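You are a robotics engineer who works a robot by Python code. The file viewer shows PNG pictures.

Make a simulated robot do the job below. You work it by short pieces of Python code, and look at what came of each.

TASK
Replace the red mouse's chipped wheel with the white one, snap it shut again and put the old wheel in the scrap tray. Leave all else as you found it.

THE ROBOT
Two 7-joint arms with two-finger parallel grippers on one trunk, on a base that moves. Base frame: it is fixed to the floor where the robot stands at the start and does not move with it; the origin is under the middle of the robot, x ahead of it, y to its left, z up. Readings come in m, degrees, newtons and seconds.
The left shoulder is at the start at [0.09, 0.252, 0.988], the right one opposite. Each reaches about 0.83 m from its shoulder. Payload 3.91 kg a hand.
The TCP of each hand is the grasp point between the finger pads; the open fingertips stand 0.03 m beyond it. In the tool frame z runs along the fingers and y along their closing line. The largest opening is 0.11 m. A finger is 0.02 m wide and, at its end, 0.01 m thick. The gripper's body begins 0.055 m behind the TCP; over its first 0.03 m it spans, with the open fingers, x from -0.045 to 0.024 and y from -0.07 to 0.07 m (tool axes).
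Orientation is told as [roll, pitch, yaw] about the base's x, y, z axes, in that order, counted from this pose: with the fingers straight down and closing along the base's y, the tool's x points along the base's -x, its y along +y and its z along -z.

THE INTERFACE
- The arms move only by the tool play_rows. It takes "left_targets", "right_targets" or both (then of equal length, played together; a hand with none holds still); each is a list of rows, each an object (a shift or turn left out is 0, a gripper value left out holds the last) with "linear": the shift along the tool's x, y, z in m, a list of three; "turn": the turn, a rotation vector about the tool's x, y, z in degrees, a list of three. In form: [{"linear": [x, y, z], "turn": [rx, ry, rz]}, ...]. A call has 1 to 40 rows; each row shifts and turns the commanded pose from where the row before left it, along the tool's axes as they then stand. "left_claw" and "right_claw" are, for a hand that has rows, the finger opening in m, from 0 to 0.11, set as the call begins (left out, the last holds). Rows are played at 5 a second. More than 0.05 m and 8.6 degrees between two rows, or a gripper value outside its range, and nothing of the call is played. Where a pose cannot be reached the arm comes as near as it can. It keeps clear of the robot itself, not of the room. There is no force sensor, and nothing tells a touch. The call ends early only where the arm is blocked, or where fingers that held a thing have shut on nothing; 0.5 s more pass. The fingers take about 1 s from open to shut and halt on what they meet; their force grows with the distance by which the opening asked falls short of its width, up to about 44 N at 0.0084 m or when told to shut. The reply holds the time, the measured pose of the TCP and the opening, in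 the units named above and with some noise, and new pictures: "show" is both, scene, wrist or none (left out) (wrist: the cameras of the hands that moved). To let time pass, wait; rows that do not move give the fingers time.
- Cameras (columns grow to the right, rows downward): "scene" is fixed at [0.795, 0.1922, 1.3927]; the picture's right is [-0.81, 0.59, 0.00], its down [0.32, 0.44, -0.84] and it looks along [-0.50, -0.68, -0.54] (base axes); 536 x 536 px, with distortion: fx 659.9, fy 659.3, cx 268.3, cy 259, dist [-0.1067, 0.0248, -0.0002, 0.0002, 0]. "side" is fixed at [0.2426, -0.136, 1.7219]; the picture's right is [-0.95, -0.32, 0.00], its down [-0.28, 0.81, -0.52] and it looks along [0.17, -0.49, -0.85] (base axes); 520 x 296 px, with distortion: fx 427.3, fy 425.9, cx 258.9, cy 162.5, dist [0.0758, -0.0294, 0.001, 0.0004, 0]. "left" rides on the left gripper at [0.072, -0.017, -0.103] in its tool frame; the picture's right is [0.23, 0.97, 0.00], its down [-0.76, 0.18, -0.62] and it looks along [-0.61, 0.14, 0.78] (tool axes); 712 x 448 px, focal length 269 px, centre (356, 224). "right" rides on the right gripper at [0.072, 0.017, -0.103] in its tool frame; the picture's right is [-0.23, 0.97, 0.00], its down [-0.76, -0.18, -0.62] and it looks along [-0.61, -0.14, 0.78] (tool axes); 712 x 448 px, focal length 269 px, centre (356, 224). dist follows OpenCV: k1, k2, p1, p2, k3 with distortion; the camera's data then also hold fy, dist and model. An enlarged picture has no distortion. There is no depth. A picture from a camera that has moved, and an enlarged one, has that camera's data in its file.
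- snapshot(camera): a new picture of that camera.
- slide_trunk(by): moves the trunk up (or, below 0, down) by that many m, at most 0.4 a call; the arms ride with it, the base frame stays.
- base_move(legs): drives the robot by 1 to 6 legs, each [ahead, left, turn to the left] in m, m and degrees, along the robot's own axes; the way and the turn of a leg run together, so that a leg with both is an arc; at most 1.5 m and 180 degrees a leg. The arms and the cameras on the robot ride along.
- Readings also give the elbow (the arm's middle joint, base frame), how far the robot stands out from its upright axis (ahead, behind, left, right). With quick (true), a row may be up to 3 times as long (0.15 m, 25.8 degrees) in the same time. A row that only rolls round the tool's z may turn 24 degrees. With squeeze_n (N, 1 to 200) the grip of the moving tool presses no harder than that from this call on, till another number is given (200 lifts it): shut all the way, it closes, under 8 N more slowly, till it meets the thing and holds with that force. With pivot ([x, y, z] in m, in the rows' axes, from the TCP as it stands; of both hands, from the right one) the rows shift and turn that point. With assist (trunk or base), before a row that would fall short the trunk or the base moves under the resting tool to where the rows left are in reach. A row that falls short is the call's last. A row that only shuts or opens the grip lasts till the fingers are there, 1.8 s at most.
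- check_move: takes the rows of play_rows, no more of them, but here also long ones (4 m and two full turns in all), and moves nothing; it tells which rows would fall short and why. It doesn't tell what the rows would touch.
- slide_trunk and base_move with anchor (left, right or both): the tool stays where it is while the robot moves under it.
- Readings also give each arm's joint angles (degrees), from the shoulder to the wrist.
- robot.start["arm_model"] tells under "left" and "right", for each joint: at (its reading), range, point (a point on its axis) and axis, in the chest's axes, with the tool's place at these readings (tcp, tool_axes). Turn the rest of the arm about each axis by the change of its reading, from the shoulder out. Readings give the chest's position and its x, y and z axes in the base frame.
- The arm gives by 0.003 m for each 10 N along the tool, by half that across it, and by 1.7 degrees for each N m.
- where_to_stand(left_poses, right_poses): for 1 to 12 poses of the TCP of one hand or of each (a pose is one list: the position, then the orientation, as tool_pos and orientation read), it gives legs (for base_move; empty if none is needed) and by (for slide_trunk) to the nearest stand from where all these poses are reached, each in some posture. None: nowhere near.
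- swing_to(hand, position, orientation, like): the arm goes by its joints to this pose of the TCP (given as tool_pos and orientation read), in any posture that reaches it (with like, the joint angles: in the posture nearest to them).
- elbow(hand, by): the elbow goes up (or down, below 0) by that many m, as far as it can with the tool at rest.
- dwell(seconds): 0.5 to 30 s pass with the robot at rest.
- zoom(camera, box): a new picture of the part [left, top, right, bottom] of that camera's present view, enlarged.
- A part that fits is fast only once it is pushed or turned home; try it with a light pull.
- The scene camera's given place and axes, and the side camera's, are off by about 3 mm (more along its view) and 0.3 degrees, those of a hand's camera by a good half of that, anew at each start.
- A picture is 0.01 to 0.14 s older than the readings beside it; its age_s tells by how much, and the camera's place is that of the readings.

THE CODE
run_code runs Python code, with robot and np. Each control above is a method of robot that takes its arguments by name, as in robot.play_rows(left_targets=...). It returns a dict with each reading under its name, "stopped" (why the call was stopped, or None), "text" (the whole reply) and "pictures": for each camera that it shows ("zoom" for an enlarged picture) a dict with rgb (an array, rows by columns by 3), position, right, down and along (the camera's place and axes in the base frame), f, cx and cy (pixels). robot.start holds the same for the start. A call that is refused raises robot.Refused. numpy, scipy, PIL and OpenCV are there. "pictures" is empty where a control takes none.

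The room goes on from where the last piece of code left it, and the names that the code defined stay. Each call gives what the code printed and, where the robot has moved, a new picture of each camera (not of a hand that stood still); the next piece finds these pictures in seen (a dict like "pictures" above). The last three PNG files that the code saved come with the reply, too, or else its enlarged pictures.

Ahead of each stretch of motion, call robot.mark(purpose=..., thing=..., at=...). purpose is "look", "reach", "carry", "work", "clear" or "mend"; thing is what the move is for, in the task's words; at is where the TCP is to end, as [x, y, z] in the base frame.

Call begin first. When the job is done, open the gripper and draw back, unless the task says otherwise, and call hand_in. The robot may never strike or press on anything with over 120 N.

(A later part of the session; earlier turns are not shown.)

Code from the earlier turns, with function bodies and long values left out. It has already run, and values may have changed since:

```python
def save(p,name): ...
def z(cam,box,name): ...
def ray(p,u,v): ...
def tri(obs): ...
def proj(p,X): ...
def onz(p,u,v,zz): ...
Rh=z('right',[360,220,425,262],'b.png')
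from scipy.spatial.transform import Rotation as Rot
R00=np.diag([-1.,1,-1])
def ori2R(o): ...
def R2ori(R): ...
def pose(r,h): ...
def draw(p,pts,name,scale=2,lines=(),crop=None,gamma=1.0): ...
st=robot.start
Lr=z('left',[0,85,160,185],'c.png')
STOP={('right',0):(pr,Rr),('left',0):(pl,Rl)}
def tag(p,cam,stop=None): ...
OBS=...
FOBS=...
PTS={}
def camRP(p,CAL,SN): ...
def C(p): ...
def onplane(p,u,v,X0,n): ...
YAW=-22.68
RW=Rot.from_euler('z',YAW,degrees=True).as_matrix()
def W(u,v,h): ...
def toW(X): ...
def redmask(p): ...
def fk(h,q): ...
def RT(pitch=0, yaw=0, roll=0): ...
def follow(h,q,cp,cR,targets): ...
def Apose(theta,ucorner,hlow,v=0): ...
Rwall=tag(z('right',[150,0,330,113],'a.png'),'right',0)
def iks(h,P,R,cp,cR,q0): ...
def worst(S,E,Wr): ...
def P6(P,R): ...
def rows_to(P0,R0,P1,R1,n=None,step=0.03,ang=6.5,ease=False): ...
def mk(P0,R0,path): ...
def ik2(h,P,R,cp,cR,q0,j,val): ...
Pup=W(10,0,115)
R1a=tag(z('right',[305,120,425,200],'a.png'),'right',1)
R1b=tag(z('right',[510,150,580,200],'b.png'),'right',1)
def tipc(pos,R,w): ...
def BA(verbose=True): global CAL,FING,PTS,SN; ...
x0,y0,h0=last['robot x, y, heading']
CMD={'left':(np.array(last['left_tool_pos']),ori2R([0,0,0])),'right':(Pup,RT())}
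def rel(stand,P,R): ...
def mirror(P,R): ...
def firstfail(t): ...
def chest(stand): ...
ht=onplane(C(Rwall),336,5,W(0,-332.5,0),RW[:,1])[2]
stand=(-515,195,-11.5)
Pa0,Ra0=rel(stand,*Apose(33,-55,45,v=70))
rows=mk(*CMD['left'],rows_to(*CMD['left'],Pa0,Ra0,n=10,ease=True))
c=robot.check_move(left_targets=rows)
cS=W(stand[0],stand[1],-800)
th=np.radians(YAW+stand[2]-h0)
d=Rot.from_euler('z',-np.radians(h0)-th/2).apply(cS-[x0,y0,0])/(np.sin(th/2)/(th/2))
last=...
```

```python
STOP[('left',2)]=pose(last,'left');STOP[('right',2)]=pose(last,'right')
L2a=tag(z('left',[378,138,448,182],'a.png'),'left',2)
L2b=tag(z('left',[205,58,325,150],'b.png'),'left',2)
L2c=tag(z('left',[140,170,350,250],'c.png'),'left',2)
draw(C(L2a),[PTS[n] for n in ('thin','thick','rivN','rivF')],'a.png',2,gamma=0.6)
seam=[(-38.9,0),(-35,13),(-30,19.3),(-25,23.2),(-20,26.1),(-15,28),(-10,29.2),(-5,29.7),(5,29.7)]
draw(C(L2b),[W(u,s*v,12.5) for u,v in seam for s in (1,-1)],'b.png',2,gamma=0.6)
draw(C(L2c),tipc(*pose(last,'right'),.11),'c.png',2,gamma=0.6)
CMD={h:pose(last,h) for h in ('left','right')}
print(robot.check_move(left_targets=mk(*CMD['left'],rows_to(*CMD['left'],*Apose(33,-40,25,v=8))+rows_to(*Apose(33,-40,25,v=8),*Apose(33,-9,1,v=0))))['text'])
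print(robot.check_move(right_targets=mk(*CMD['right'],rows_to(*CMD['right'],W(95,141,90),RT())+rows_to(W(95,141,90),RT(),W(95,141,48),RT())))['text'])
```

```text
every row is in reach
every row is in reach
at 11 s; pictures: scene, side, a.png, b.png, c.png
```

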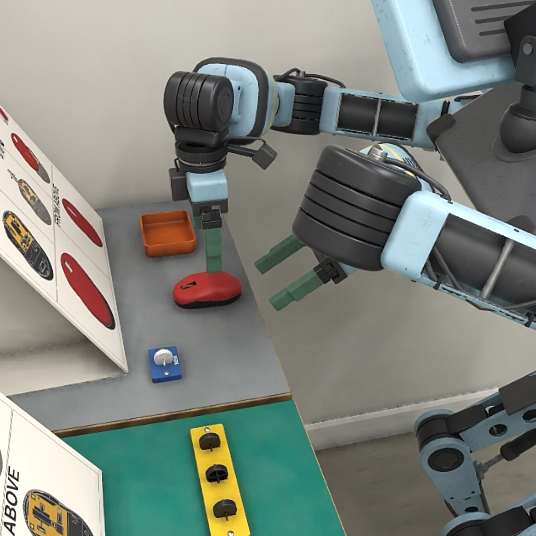

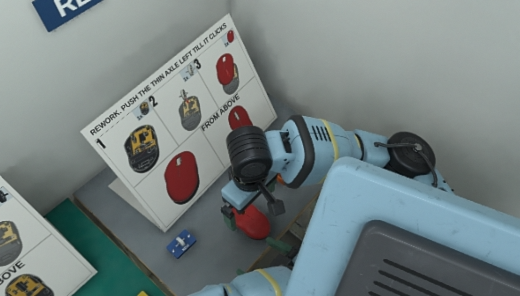

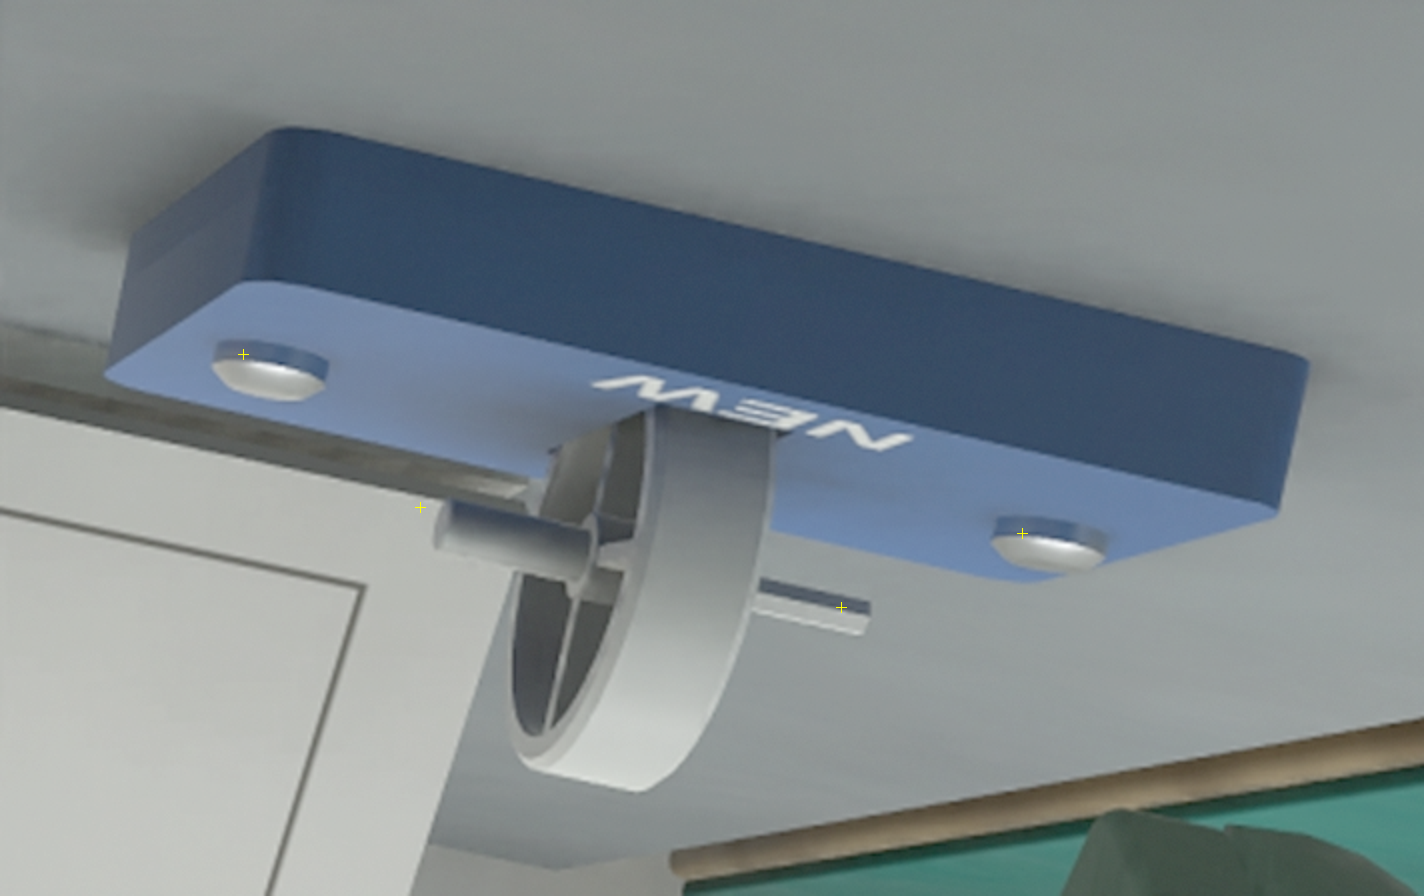

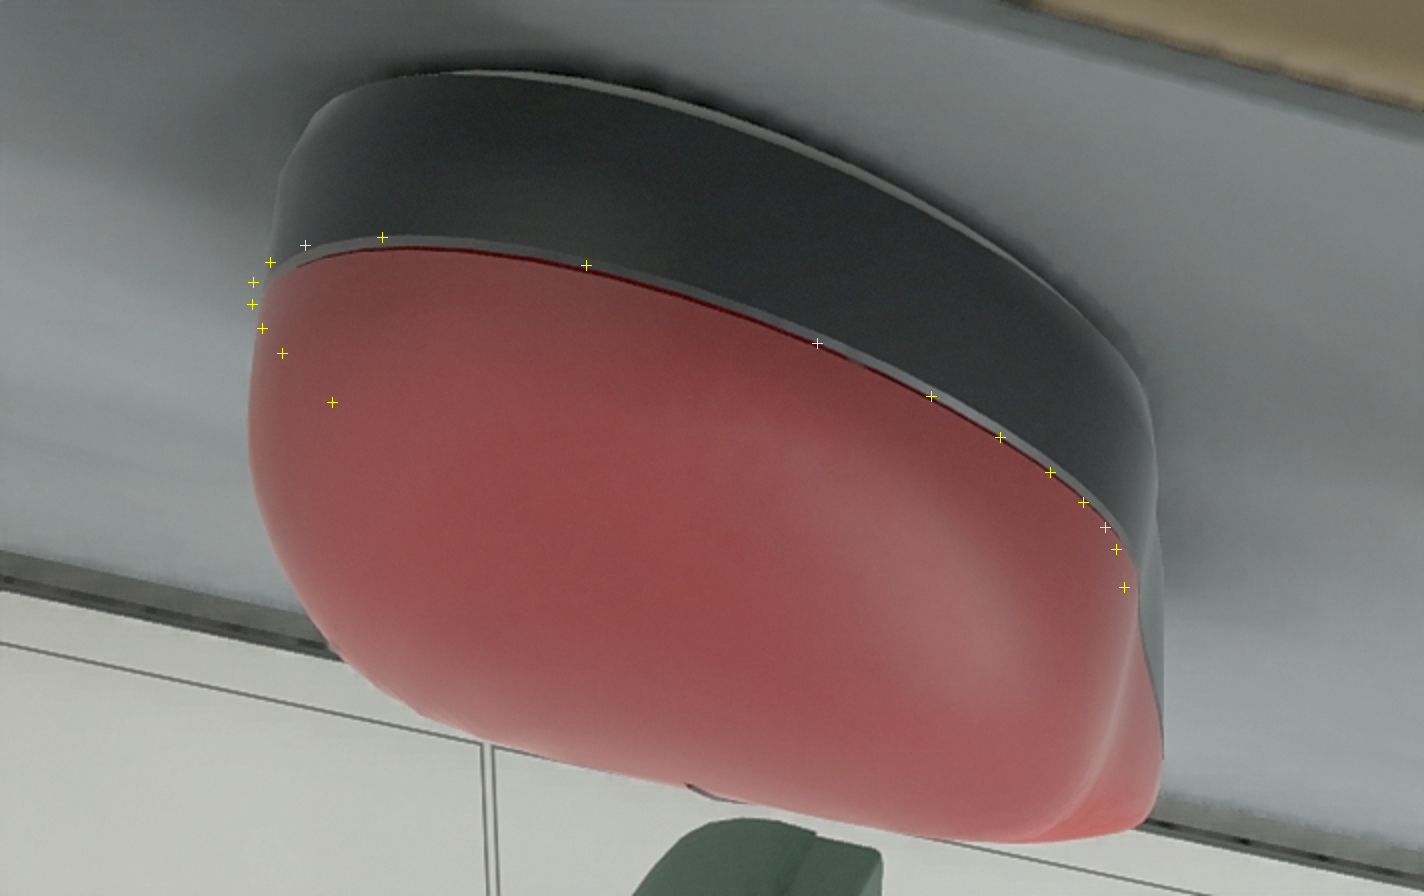

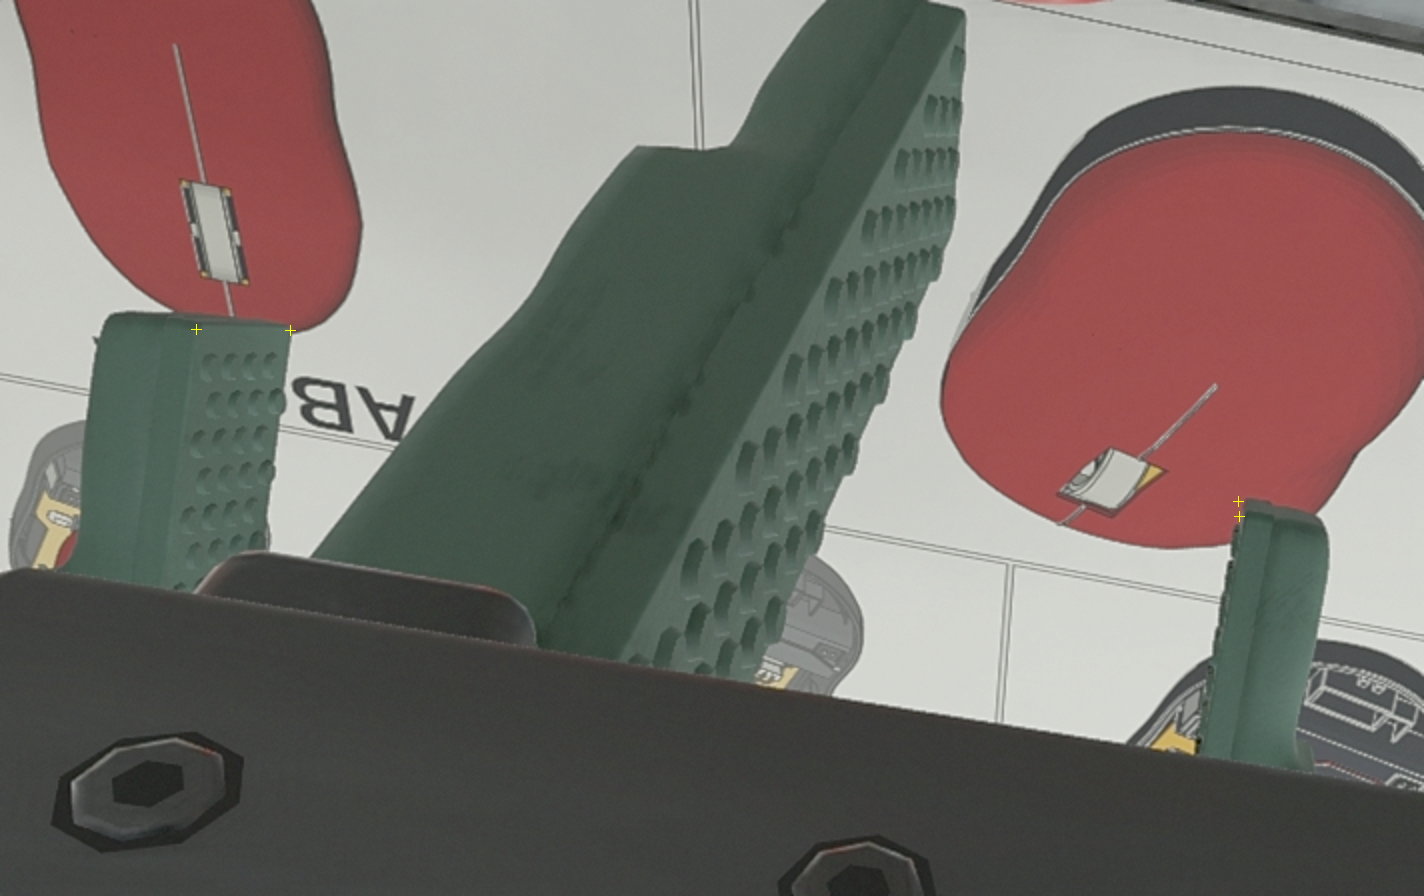

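```python
OBS['thin'].append((L2a,433,309,2));OBS['thick'].append((L2a,221.5,263,2));OBS['rivN'].append((L2a,524.5,273,2.5));OBS['rivF'].append((L2a,135,186,2.5))
FOBS+= [(L2c,98.5,162,'right',2,.11,1,-1),(L2c,145.5,161.7,'right',2,.11,-1,-1),(L2c,622.5,250,'right',2,.11,-1,1),(L2c,623,256.5,'right',2,.11,1,1),(L2b,441.5,426,'left',2,.0802,1,-1),(L2a,552,403,'left',2,.0802,1,1)]
# holder rear face: top and bottom edge
BA()
top=onz(C(R1b),400,136,0.8083);print(toW(top))
for uv in [(400,116.5),(370,194.5)]: print(toW(onplane(C(L2a),*uv,top,RW[:,0])))
S2=tag(z('scene',[245,230,335,320],'a.png'),'scene')
draw(C(S2),tipc(*pose(last,'left'),.0802),'a.png',2,gamma=0.7)
R2a=tag(z('right',[305,120,425,200],'b.png'),'right',2)
draw(C(R2a),[PTS[n] for n in ('line','sRL','sRR','sFL','sFR')],'b.png',2,gamma=0.7)
```

```text
cost 27.21760765429083
('f', 'left', 0, 'left', -1, -1, array([ 1.5, -3.3]))
('f', 'left', 2, 'left', 1, -1, array([-7.8, -0.4]))
('f', 'left', 2, 'left', 1, 1, array([1.5, 5.7]))
scene [1.7 4.5 1.4] [-0.2   0.14 -0.19]
side [0.1 1.  1. ] [-0.1   0.03 -0.03]
left [0.2 1.3 1.5] [ 0.03 -0.06  0.04]
right [ 0.3 -0.7  1.6] [0.03 0.05 0.02]
('right', 0) [-0.32  0.08 -0.02] [0.01 0.01 0.  ]
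('left', 0) [ 0.08 -0.07  0.2 ] [-0.01 -0.02  0.02]
('right', 1) [0.38 0.28 0.2 ] [ 0.01 -0.02 -0.  ]
('left', 2) [ 0.   -0.51 -0.1 ] [-0.04  0.04 -0.04]
('right', 2) [-0.1   0.06 -0.2 ] [ 0.01 -0.   -0.01]
fing [0.0288 0.0098 0.0008] [0.0005 0.0001 0.0001]
rivN [ 93.5 163.7   8.8] [0.4 0.3 0.5]
rivF [ 93.3 117.6   8.9] [0.5 0.3 0.6]
thin [ 94.3 154.4  14.8] [0.4 0.3 0.5]
thick [ 94.5 129.4  14.8] [0.5 0.3 0.6]
line [-0.5  0.2 34.1] [0.3 0.3 0.6]
sRL [30.   5.1 28.3] [0.3 0.3 0.6]
sRR [29.9 -4.7 28.4] [0.3 0.3 0.6]
sFL [52.8  5.1 22.4] [0.4 0.3 0.6]
sFR [52.7 -4.6 22.6] [0.4 0.3 0.6]
y1 [ 58.5 270.    8.4] [0.4 0.3 0.6]
y2 [ 58.6 412.3   8.6] [0.5 0.4 0.7]
w1 [ -5.8 463.4   5.4] [0.6 0.4 1. ]
[ 75.5 154.    8.3]
[ 75.5 140.2  -0.6]
[ 75.5 138.7   7.9]
at 11 s; pictures: a.png, b.png
```

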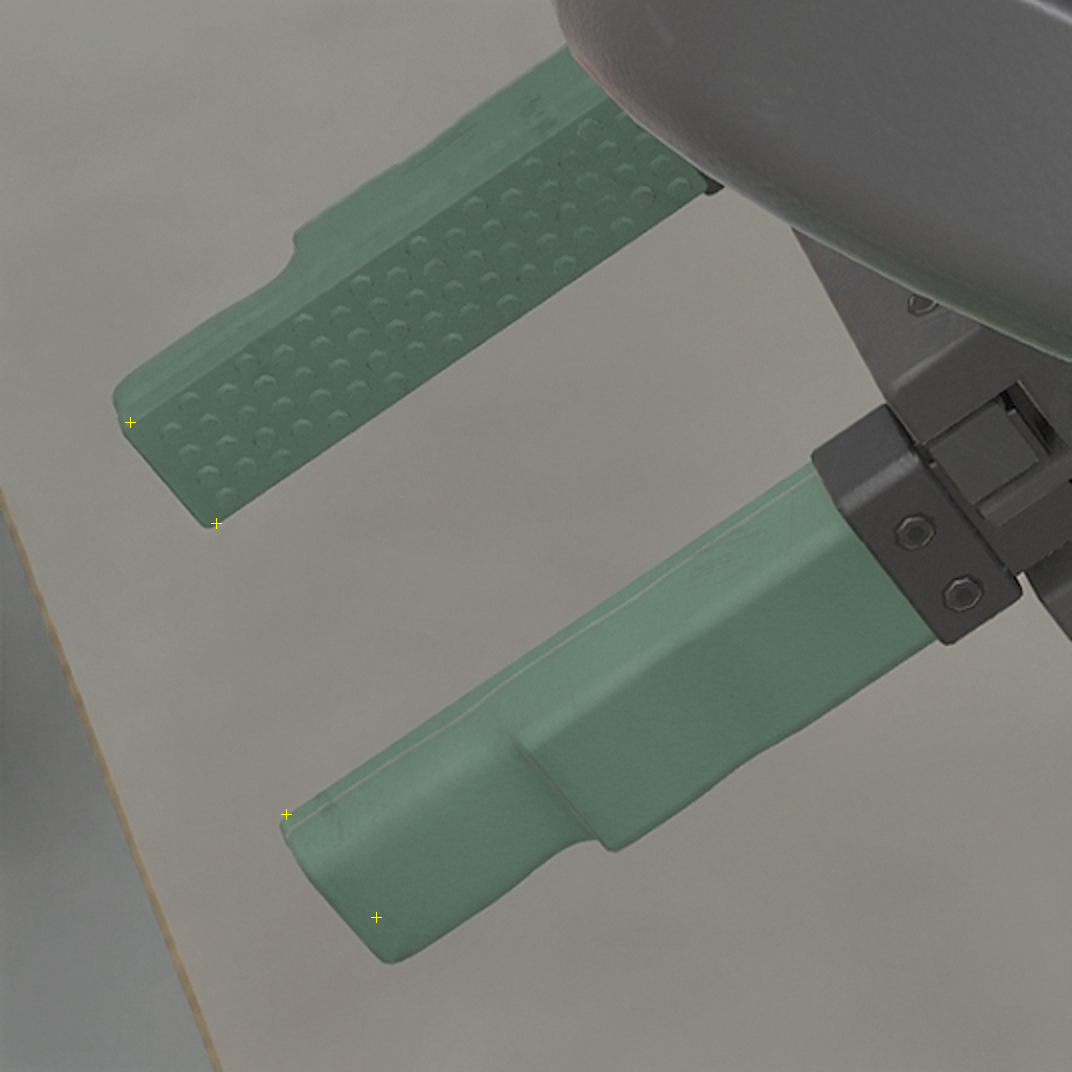

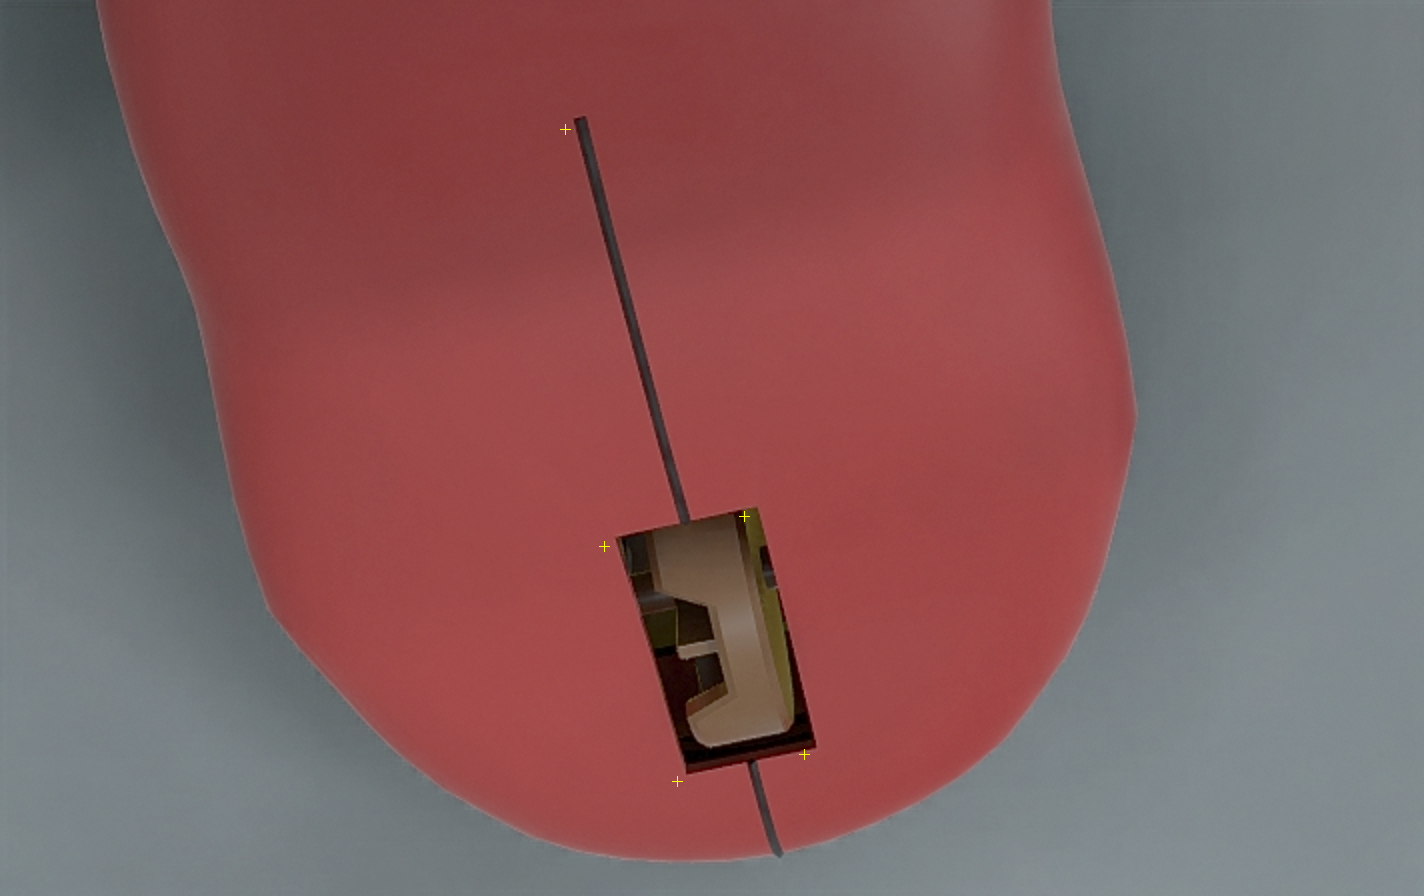

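```python
for n,(u,v) in dict(line=(290,58.7),sRL=(378.3,253.5),sRR=(307.7,268.5),sFL=(407.7,373),sFR=(343.5,386.5)).items(): OBS[n].append((R2a,u,v))
FOBS+=[(S2,61,214,'left',2,.0802,-1,-1),(S2,104,265.5,'left',2,.0802,1,-1),(S2,139,410,'left',2,.0802,-1,1)]
FOBS=[f for f in FOBS if not(f[0] is L2a or f[0] is L2b)]
SIGP,SIGR=0.0004,np.radians(0.1)
BA()
top=onz(C(R1b),400,136,0.8083);print(toW(top))
for uv in [(400,116.5),(370,194.5)]: print(toW(onplane(C(L2a),*uv,top,RW[:,0])))
Sb=tag(z('scene',[150,110,290,250],'a.png'),'scene')
P_,R_=pose(last,'right')
def boxl(P,R,lo,hi):
    c=[P+R@np.array([x,y,zz])/1000 for x in(lo[0],hi[0]) for y in (lo[1],hi[1]) for zz in (lo[2],hi[2])]
    return [[c[i],c[j]] for i in range(8) for j in range(i) if bin(i^j).count('1')==1]
draw(C(Sb),[P_+R_@np.array([.072,.017,-.103])],'a.png',2,lines=boxl(P_,R_,(-45,-20,-100),(-22,20,-56))+boxl(P_,R_,(-24,-56,-103),(24,56,-55))+boxl(P_,R_,(58,0,-135),(100,40,-95)),gamma=0.7)
FL=29.0
for th,ph in [(58,20),(58,15),(58,10),(62,20)]:
    A1=Apose(th,-40,20,v=8);A2=Apose(th,-17,0.8)
    B2=(W(0+29*np.sin(np.radians(ph)),0,19+29*np.cos(np.radians(ph))),RT(ph))
    c=robot.check_move(left_targets=mk(*CMD['left'],rows_to(*CMD['left'],*A1,n=6)+rows_to(*A1,*A2,n=4)),right_targets=mk(*CMD['right'],rows_to(*CMD['right'],*B2,n=6)+[B2]*4))
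    print(th,ph,c['text'])
```

```text
cost 30.453164433544817
('f', 'left', 0, 'left', -1, -1, array([ 1.8, -2.8]))
scene [1.2 4.6 1.7] [-0.16  0.2  -0.22]
side [0.1 1.1 1.4] [-0.12  0.04  0.  ]
left [0.1 1.2 1. ] [-0.08 -0.03  0.06]
right [ 0.5 -0.5  1.3] [ 0.04 -0.01  0.  ]
('right', 0) [-0.34  0.42  0.25] [ 0.09  0.03 -0.01]
('left', 0) [-0.12 -0.14  0.29] [-0.01  0.02  0.02]
('right', 1) [0.23 0.82 0.43] [ 0.01  0.   -0.05]
('left', 2) [ 0.19 -0.68 -0.46] [-0.03 -0.05 -0.03]
('right', 2) [ 0.04 -0.44 -0.39] [-0.05  0.   -0.  ]
fing [0.0287 0.0098 0.0009] [0.0005 0.0001 0.0001]
rivN [ 93.  163.8   9.3] [0.4 0.4 0.6]
rivF [ 93.  117.7   9.3] [0.4 0.4 0.6]
thin [ 93.8 154.5  15.3] [0.4 0.4 0.6]
thick [ 94.1 129.5  15.2] [0.4 0.4 0.6]
line [-1.   0.7 34.9] [0.3 0.4 0.6]
sRL [29.4  5.5 29. ] [0.3 0.4 0.6]
sRR [29.3 -4.3 29.1] [0.3 0.4 0.6]
sFL [52.2  5.4 23.1] [0.3 0.4 0.6]
sFR [52.2 -4.3 23.2] [0.3 0.4 0.6]
y1 [ 58.1 270.    9. ] [0.4 0.4 0.6]
y2 [ 58.3 412.2   9.3] [0.5 0.4 0.7]
w1 [ -6.1 463.3   6.1] [0.7 0.4 1. ]
[ 75.4 154.5   8.3]
[ 75.4 140.2  -0.3]
[ 75.4 138.8   8.2]
58 20 every row is in reach
58 15 every row is in reach
58 10 every row is in reach
62 20 every row is in reach
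at 11 s; pictures: scene, side, a.png
```

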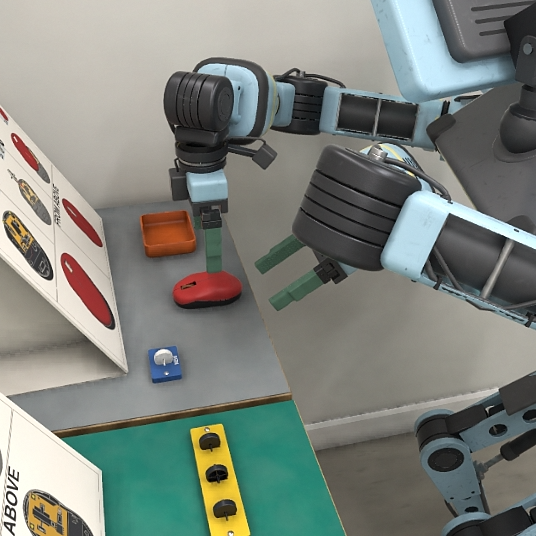

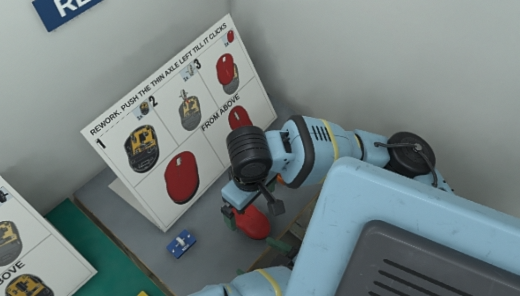

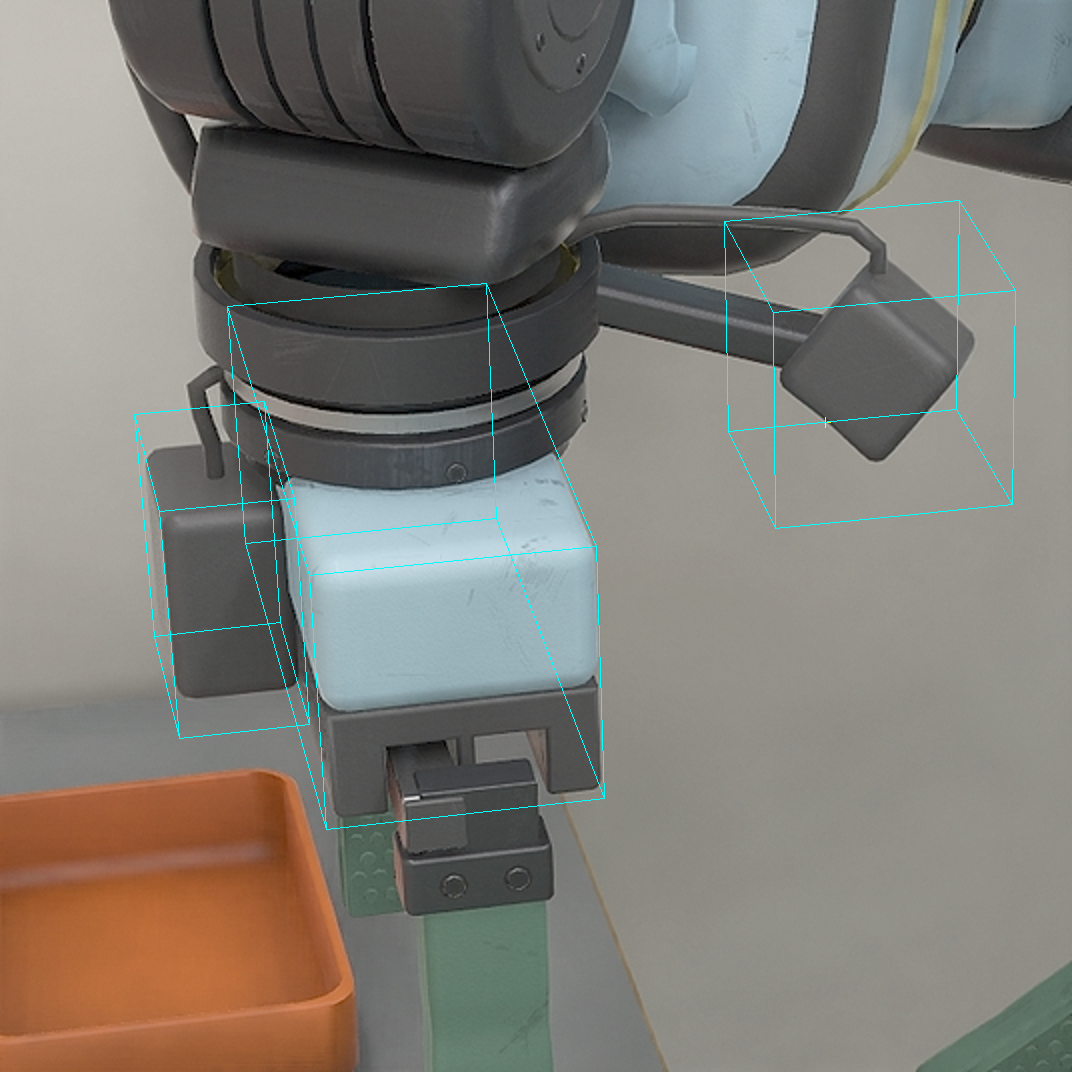

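```python
from scipy.spatial import cKDTree
def poly(v,n=20):
    v=np.array(v,float);return np.concatenate([np.linspace(v[i],v[(i+1)%len(v)],n) for i in range(len(v))])
def rect(a,b,c,d): return poly([(a,c),(b,c),(b,d),(a,d)],30)
parts=[(rect(-10,10,-45,29),[-45,-30,30,45]),(rect(-14,14,-55,-40),[-50,-30,30,50]),(rect(-24,24,-103,-55),np.linspace(-56,56,15)),(rect(-45,-22,-97,-60),np.linspace(-17,17,7)),(rect(-35,35,-160,-103),np.linspace(-30,30,9)),
(poly([(45*np.cos(a),-190+45*np.sin(a)) for a in np.linspace(0,6.28,12)],5),np.linspace(-45,45,11)),(poly([(63,-111),(80,-96),(97,-116),(80,-131)]),np.linspace(5,35,7)),(poly([(33,-122),(66,-110),(66,-134),(33,-137)]),[5,10,15,20])]
CLOUD=np.concatenate([np.c_[p[:,0],np.full(len(p),y),p[:,1]] for p,ys in parts for y in ys])/1000
def gap(A,B):
    a=A[0]+CLOUD@A[1].T;b=B[0]+CLOUD@B[1].T;d,i=cKDTree(a).query(b);k=d.argmin();return round(d[k]*1000),(CLOUD[i[k]]*1000).round(),(CLOUD[k]*1000).round()
def Bpose(ph,u,v,h,yaw=0,roll=0):
    R=RT(ph,yaw,roll);return W(u,v,h)-R[:,2]*FL/1000,R
for th in (54,58):
  for ph in (10,15,20,25): print(th,ph,'shell',gap(Apose(th,-18,0.6),Bpose(ph,1,0,19)),'up15',gap(Apose(th,-18,0.6),Bpose(ph,1,0,34))[0],'up30',gap(Apose(th,-18,0.6),Bpose(ph,1,0,50))[0])
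  for ph in (0,5,10,15): print(th,ph,'wheel',gap(Apose(th,-18,0.6),Bpose(ph,41,0,20)),gap(Apose(th,-18,0.6),Bpose(ph,41,0,50))[0])
  print(th,'yaw90',gap(Apose(th,-18,0.6),Bpose(0,41,0,14,yaw=90)))
```

```text
54 10 shell (12, array([-10.,  30.,  26.]), array([10., 30., 29.])) up15 21 up30 31
54 15 shell (13, array([-10.,  30.,  26.]), array([10., 30., 29.])) up15 22 up30 31
54 20 shell (14, array([-10.,  30.,  26.]), array([10., 30., 29.])) up15 23 up30 32
54 25 shell (14, array([-10.,  30.,  26.]), array([10., 30., 29.])) up15 23 up30 33
54 0 wheel (25, array([-45.,   6., -97.]), array([  85.,    5., -102.])) 47
54 5 wheel (39, array([-45.,   6., -89.]), array([ 80.,   5., -96.])) 59
54 10 wheel (50, array([-10., -30.,  29.]), array([ 10., -30.,  29.])) 63
54 15 wheel (50, array([-10., -30.,  29.]), array([ 10., -30.,  29.])) 64
54 yaw90 (24, array([-10., -30.,  29.]), array([10., 45., 29.]))
58 10 shell (13, array([-10., -30.,  26.]), array([ 10., -30.,  29.])) up15 21 up30 29
58 15 shell (13, array([-10., -30.,  24.]), array([ 10., -30.,  29.])) up15 21 up30 30
58 20 shell (14, array([-10., -45.,  24.]), array([ 10., -45.,  29.])) up15 22 up30 31
58 25 shell (15, array([-10., -30.,  24.]), array([ 10., -30.,  29.])) up15 23 up30 31
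58 0 wheel (18, array([-45.,   6., -97.]), array([ 83.,   5., -99.])) 40
58 5 wheel (31, array([-45.,   6., -97.]), array([ 83.,   5., -99.])) 53
58 10 wheel (44, array([-45.,   6., -93.]), array([ 80.,   5., -96.])) 63
58 15 wheel (51, array([-10., -30.,  29.]), array([ 10., -30.,  29.])) 64
58 yaw90 (22, array([-45., -17., -60.]), array([ 24.,  56., -62.]))
at 11 s; pictures: none, as the robot has not moved
```

```python
from scipy.interpolate import PchipInterpolator
def via(start,wps,ns):
    # smooth path through waypoints; ns rows per stretch
    t=np.r_[0,np.cumsum(ns)];allp=[start]+list(wps)
    X=np.array([np.r_[RW.T@p,Rot.from_matrix(start[1].T@R).as_rotvec()] for p,R in allp])
    f=PchipInterpolator(np.r_[-1,t,t[-1]+1],np.vstack([X[:1],X,X[-1:]]))
    return [(RW@x[:3],start[1]@Rot.from_rotvec(x[3:]).as_matrix()) for x in f(np.arange(1,t[-1]+1))]
def tipW(P,R): return toW(P+R[:,2]*FL/1000)
def eulW(R): return Rot.from_matrix(RW.T@R@R00.T).as_euler('xyz',degrees=True).round(2)
LOG=[]
def rep(r):
    for h in ('left','right'):
        P,R=pose(r,h);print(h,'tip',tipW(P,R),eulW(R),'cmd',tipW(*CMD[h]),eulW(CMD[h][1]),'w',r[h+'_gripper_width'])
    print('t',r['t'],'stopped',r['stopped'],'R elbow',toW(r['right_elbow']),'chest',r['chest position'])
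def go(left=None,right=None,quiet=False,**kw):
    global last
    a={}
    if left: a['left_targets']=mk(*CMD['left'],left)
    if right: a['right_targets']=mk(*CMD['right'],right)
    c=robot.check_move(**a)
    if 'every row is in reach' not in c['text']: raise RuntimeError(c['text'])
    last=robot.play_rows(**a,**kw)
    if left: CMD['left']=left[-1]
    if right: CMD['right']=right[-1]
    LOG.append((dict(CMD),last))
    if not quiet: rep(last)
    if last['stopped']: print(last['text'])
    return last
pL=via(CMD['left'],[Apose(52,-45,16,v=4),Apose(58,-18,2.5,v=0.6)],[8,5])
pR=via(CMD['right'],[Bpose(12,4,0.6,46),Bpose(12,1,0.6,19.5)],[8,5])
for a,b in zip(pL,pR): print(tipW(*a),tipW(*b),gap(a,b)[0])
if min(gap(a,b)[0] for a,b in zip(pL,pR))>=11:
    robot.mark(purpose='reach',thing="red mouse's base and shell",at=[float(x) for x in pR[-1][0]])
    go(pL,pR,left_claw=0.072,right_claw=0.076)
```

```text
[-60.3  65.   53.4] [10.  -0.8 84.1] 60
[-60.   58.1  50.5] [ 9.3 -0.7 81. ] 58
[-59.4  48.3  46.4] [ 8.3 -0.4 76.4] 58
[-58.7  37.   41.4] [ 7.2 -0.1 70.6] 59
[-57.7  25.5  36. ] [ 6.   0.1 64.3] 53
[-56.4  15.3  30.8] [ 5.   0.4 57.9] 49
[-54.8   7.6  26. ] [ 4.3  0.5 51.6] 47
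[-52.9   4.   22.2] [ 4.   0.6 46. ] 44
[-48.7   2.9  18.6] [ 3.6  0.6 39.9] 39
[-42.    2.   14.7] [ 2.9  0.6 33. ] 31
[-34.7   1.2  11.3] [ 2.   0.6 26.4] 22
[-28.9   0.8   8.8] [ 1.3  0.6 21.4] 15
[-26.5   0.6   7.8] [ 1.   0.6 19.5] 12
left tip [-25.9   1.2   7. ] [  0.   -31.7    0.28] cmd [-26.5   0.6   7.8] [ -0. -32.   0.] w 0.072
right tip [ 0.2  0.3 19.4] [ 0.1  11.7  -0.12] cmd [ 1.   0.6 19.5] [-0. 12. -0.] w 0.0761
t 13.8 stopped None R elbow [-178.6 -211.9  218.4] chest [0.037, -0.1616, 1.001]
at 14 s; pictures: scene, right, left, side
```

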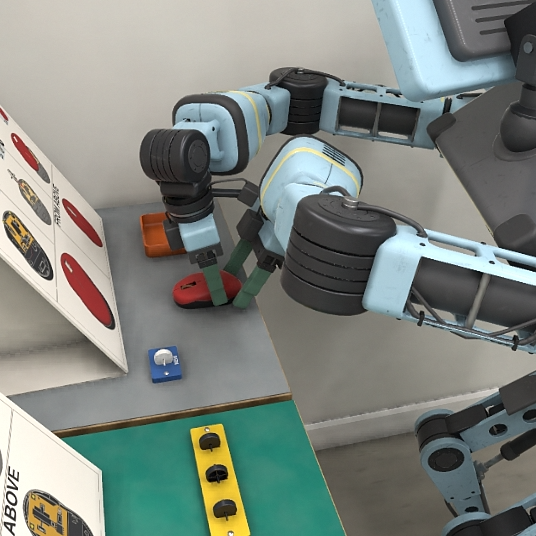

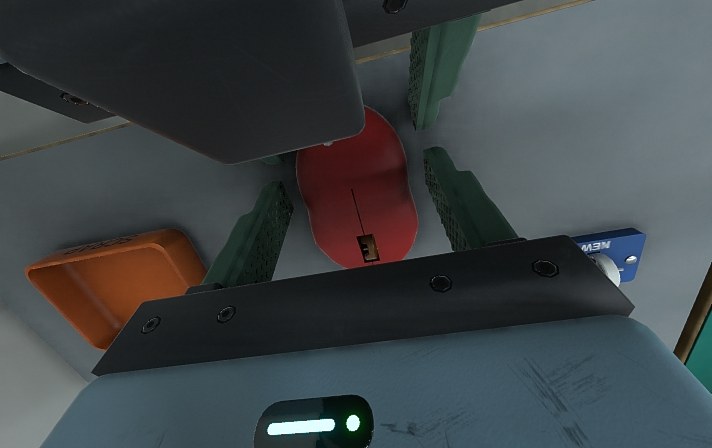

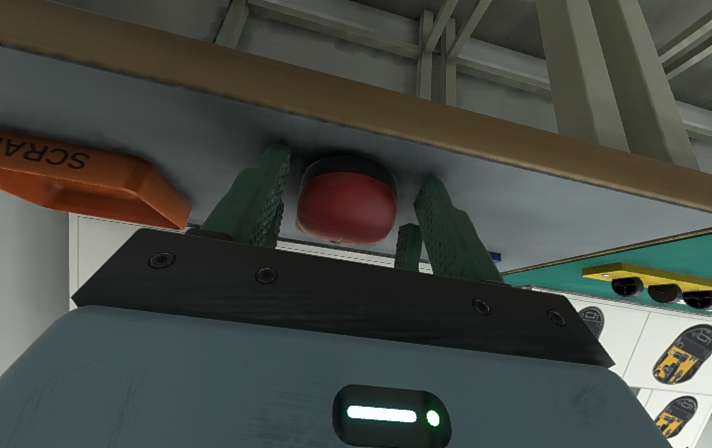

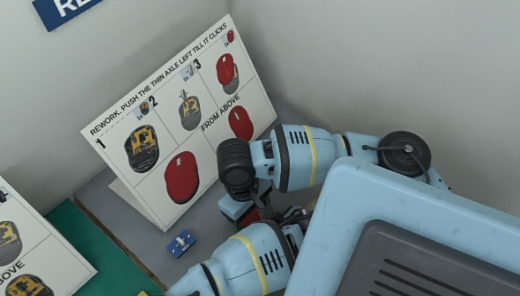

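```python
STOP[('left',3)]=pose(last,'left');STOP[('right',3)]=pose(last,'right')
L3=tag(z('left',[260,135,445,250],'a.png'),'left',3)
R3=tag(z('right',[290,175,440,272],'b.png'),'right',3)
S3=tag(z('scene',[195,255,265,325],'c.png'),'scene')
tl=tipc(*pose(last,'left'),.072);tr=tipc(*pose(last,'right'),.0761)
sm=[W(u-0.7,0.6+s*v,12.5) for u,v in seam for s in (1,-1)]
draw(C(L3),tl+tr+sm,'a.png',2,gamma=0.5)
draw(C(R3),tl+tr+[PTS[n] for n in ('line','sRL','sRR','sFL','sFR')],'b.png',2,gamma=0.55)
draw(C(S3),tl+tr+sm[::2],'c.png',2,gamma=0.6)
print([toW(x) for x in tl],[toW(x) for x in tr])
```

```text
[array([-17.5, -35.7,  12.5]), array([-34.2, -35.8,   2.2]), array([-17.9,  38.2,  12.5]), array([-34.6,  38.1,   2.2])] [array([  9.8, -38.7,  17.7]), array([ -9.5, -38.6,  21.7]), array([10. , 39.3, 17.8]), array([-9.3, 39.3, 21.8])]
at 14 s; pictures: a.png, b.png, c.png
```

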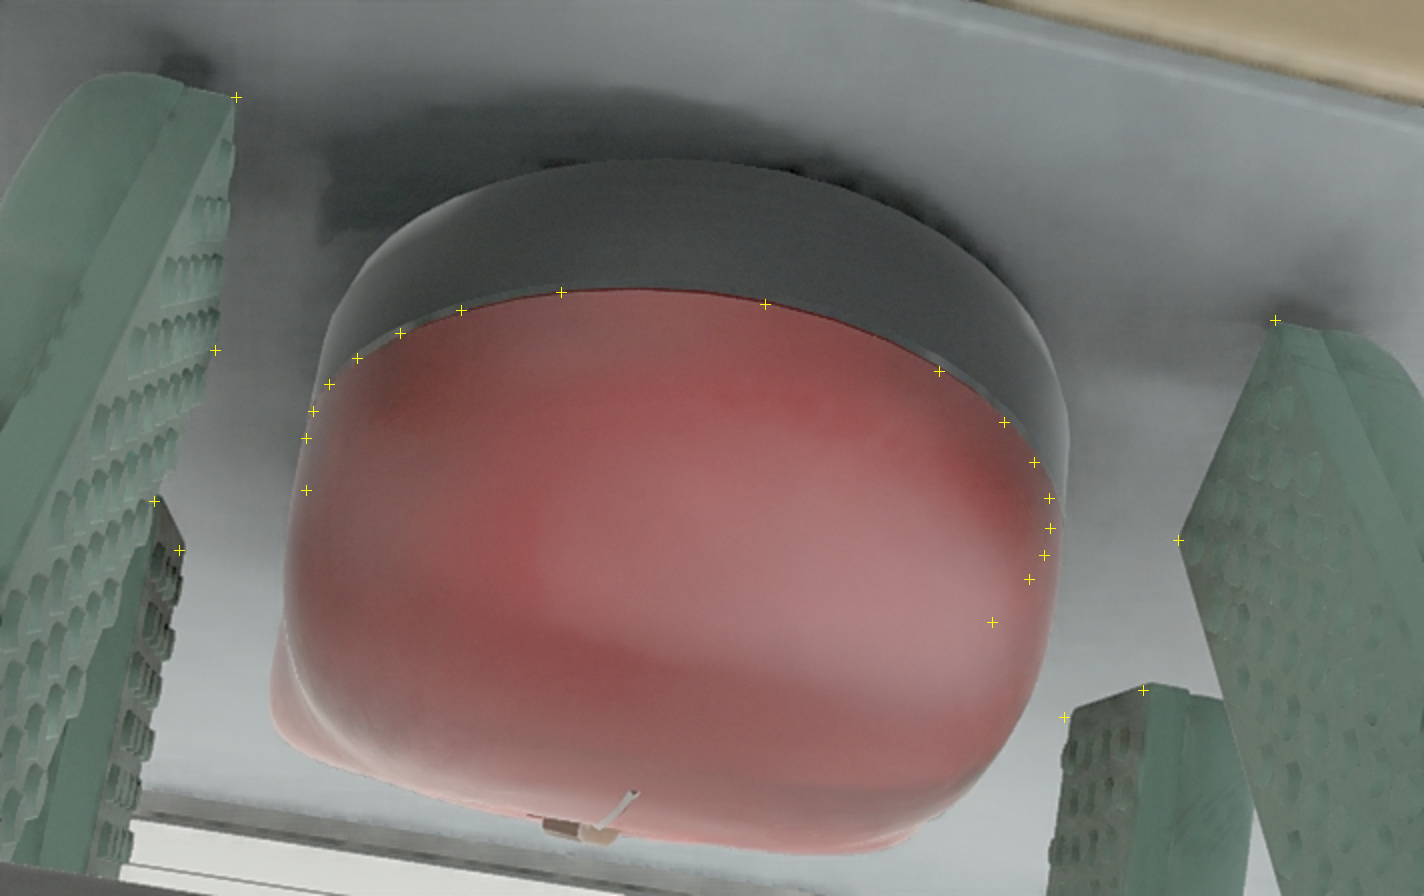

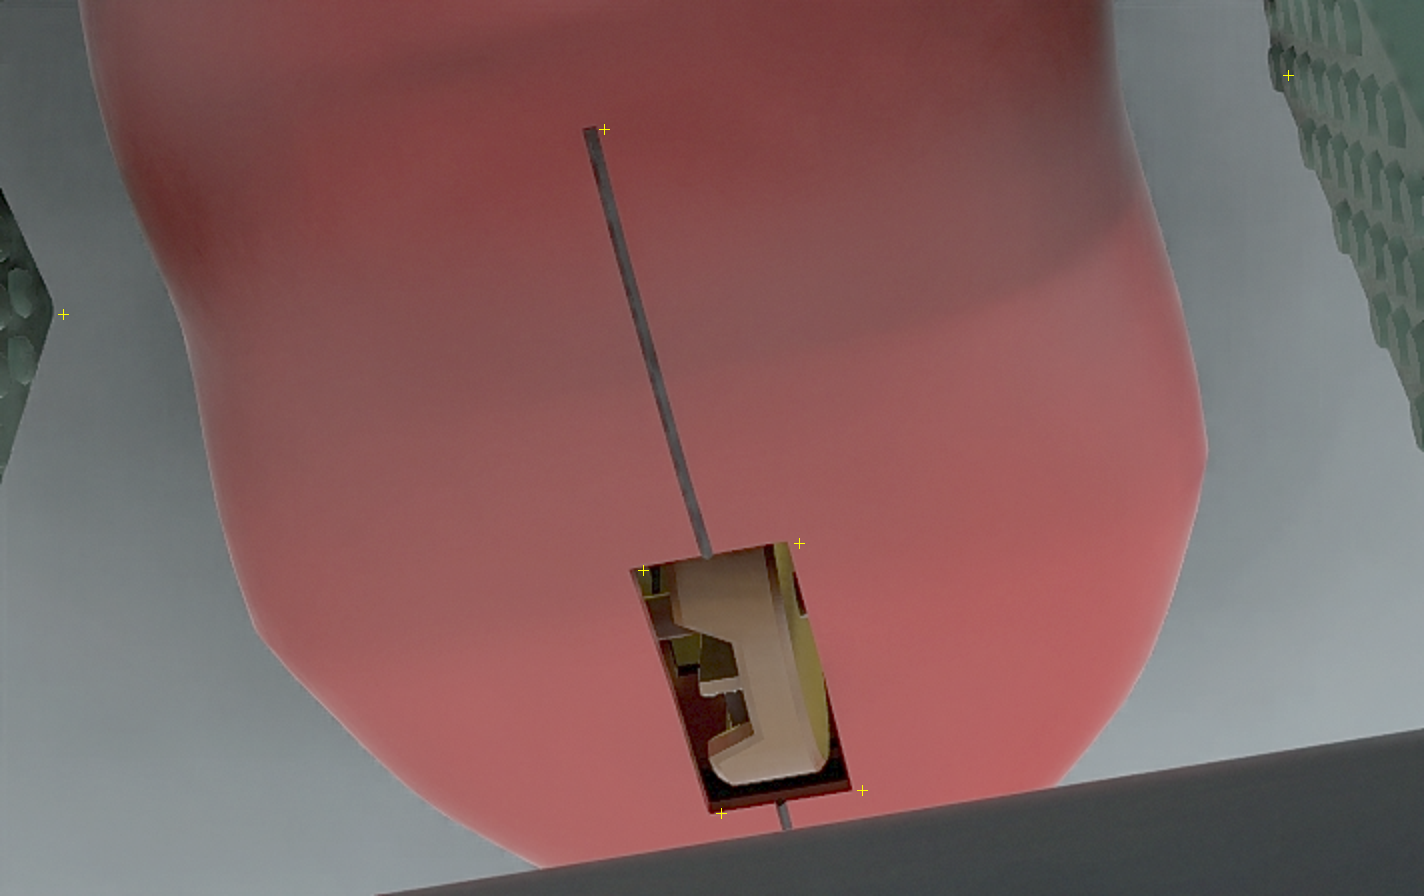

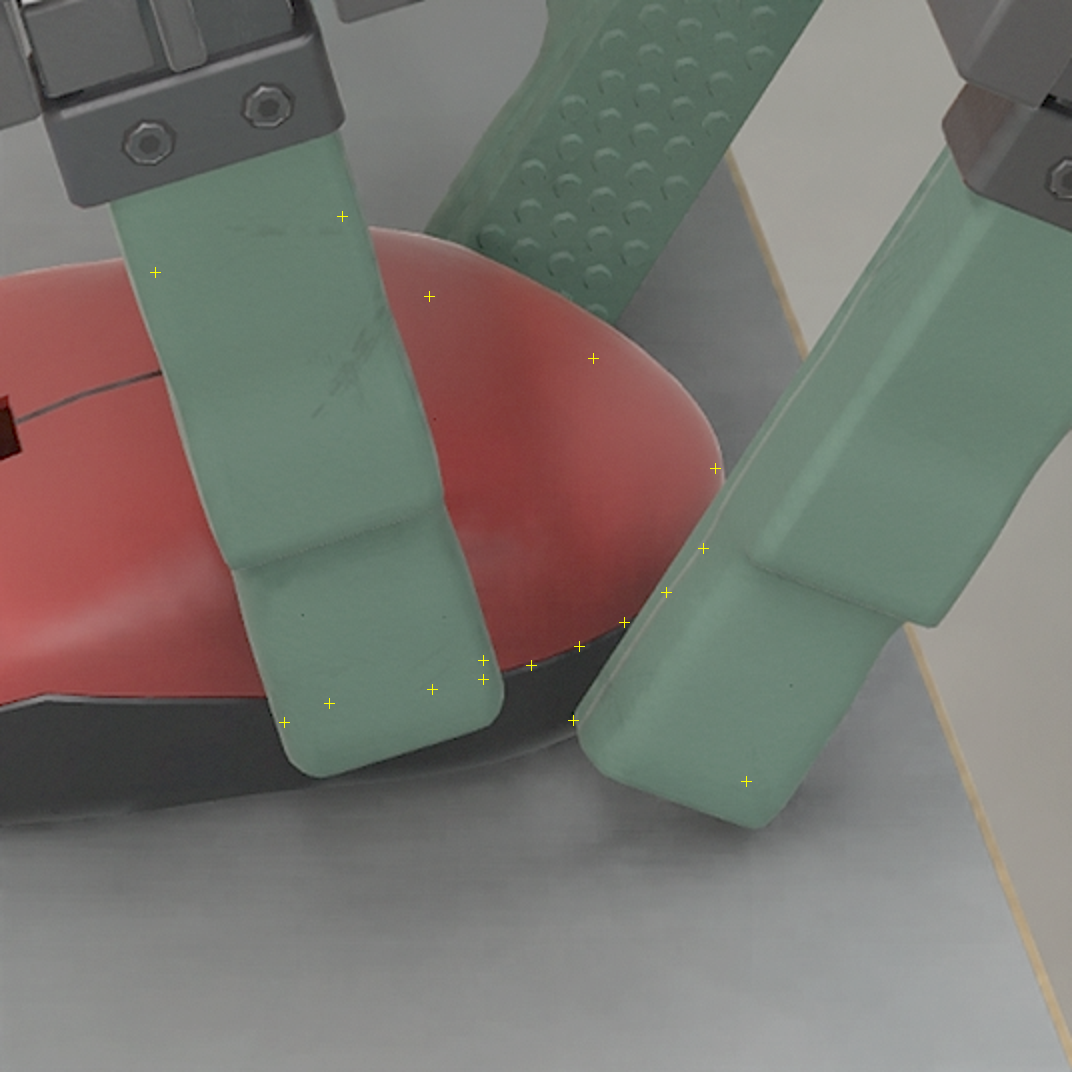

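```python
for p in (Rh,R1a,R2a,R3,Lr,L2a,L3):
    P_,R_=STOP[(p['cam'],p['stop'])]
    Rc=np.stack([p['right'],p['down'],p['along']],1)
    print(p['cam'],p['stop'],(R_.T@(p['position']-P_)*1000).round(2),Rot.from_matrix(R_.T@Rc).as_euler('xyz',degrees=True).round(2))
R3f=tag(z('right',[255,175,325,219],'a.png'),'right',3)
R3g=tag(z('right',[395,140,465,184],'b.png'),'right',3)
draw(C(R3f),tr,'a.png',1,gamma=0.55);draw(C(R3g),tr,'b.png',1,gamma=0.55)
```

```text
right 0 [  72.14   17.7  -104.25] [-38.37   0.   103.09]
right 1 [  73.14   17.25 -103.93] [-38.58  -0.14 103.12]
right 2 [  73.51   18.05 -104.14] [-3.8510e+01  6.0000e-02  1.0315e+02]
right 3 [  72.52   17.55 -103.41] [-38.5   -0.16 103.12]
left 0 [  72.9   -17.22 -103.83] [-3.860e+01 -2.000e-02  7.689e+01]
left 2 [  72.21  -17.16 -102.5 ] [-38.47   0.13  76.75]
left 3 [  73.07  -17.19 -103.89] [-38.65  -0.08  76.87]
at 14 s; pictures: a.png, b.png
```

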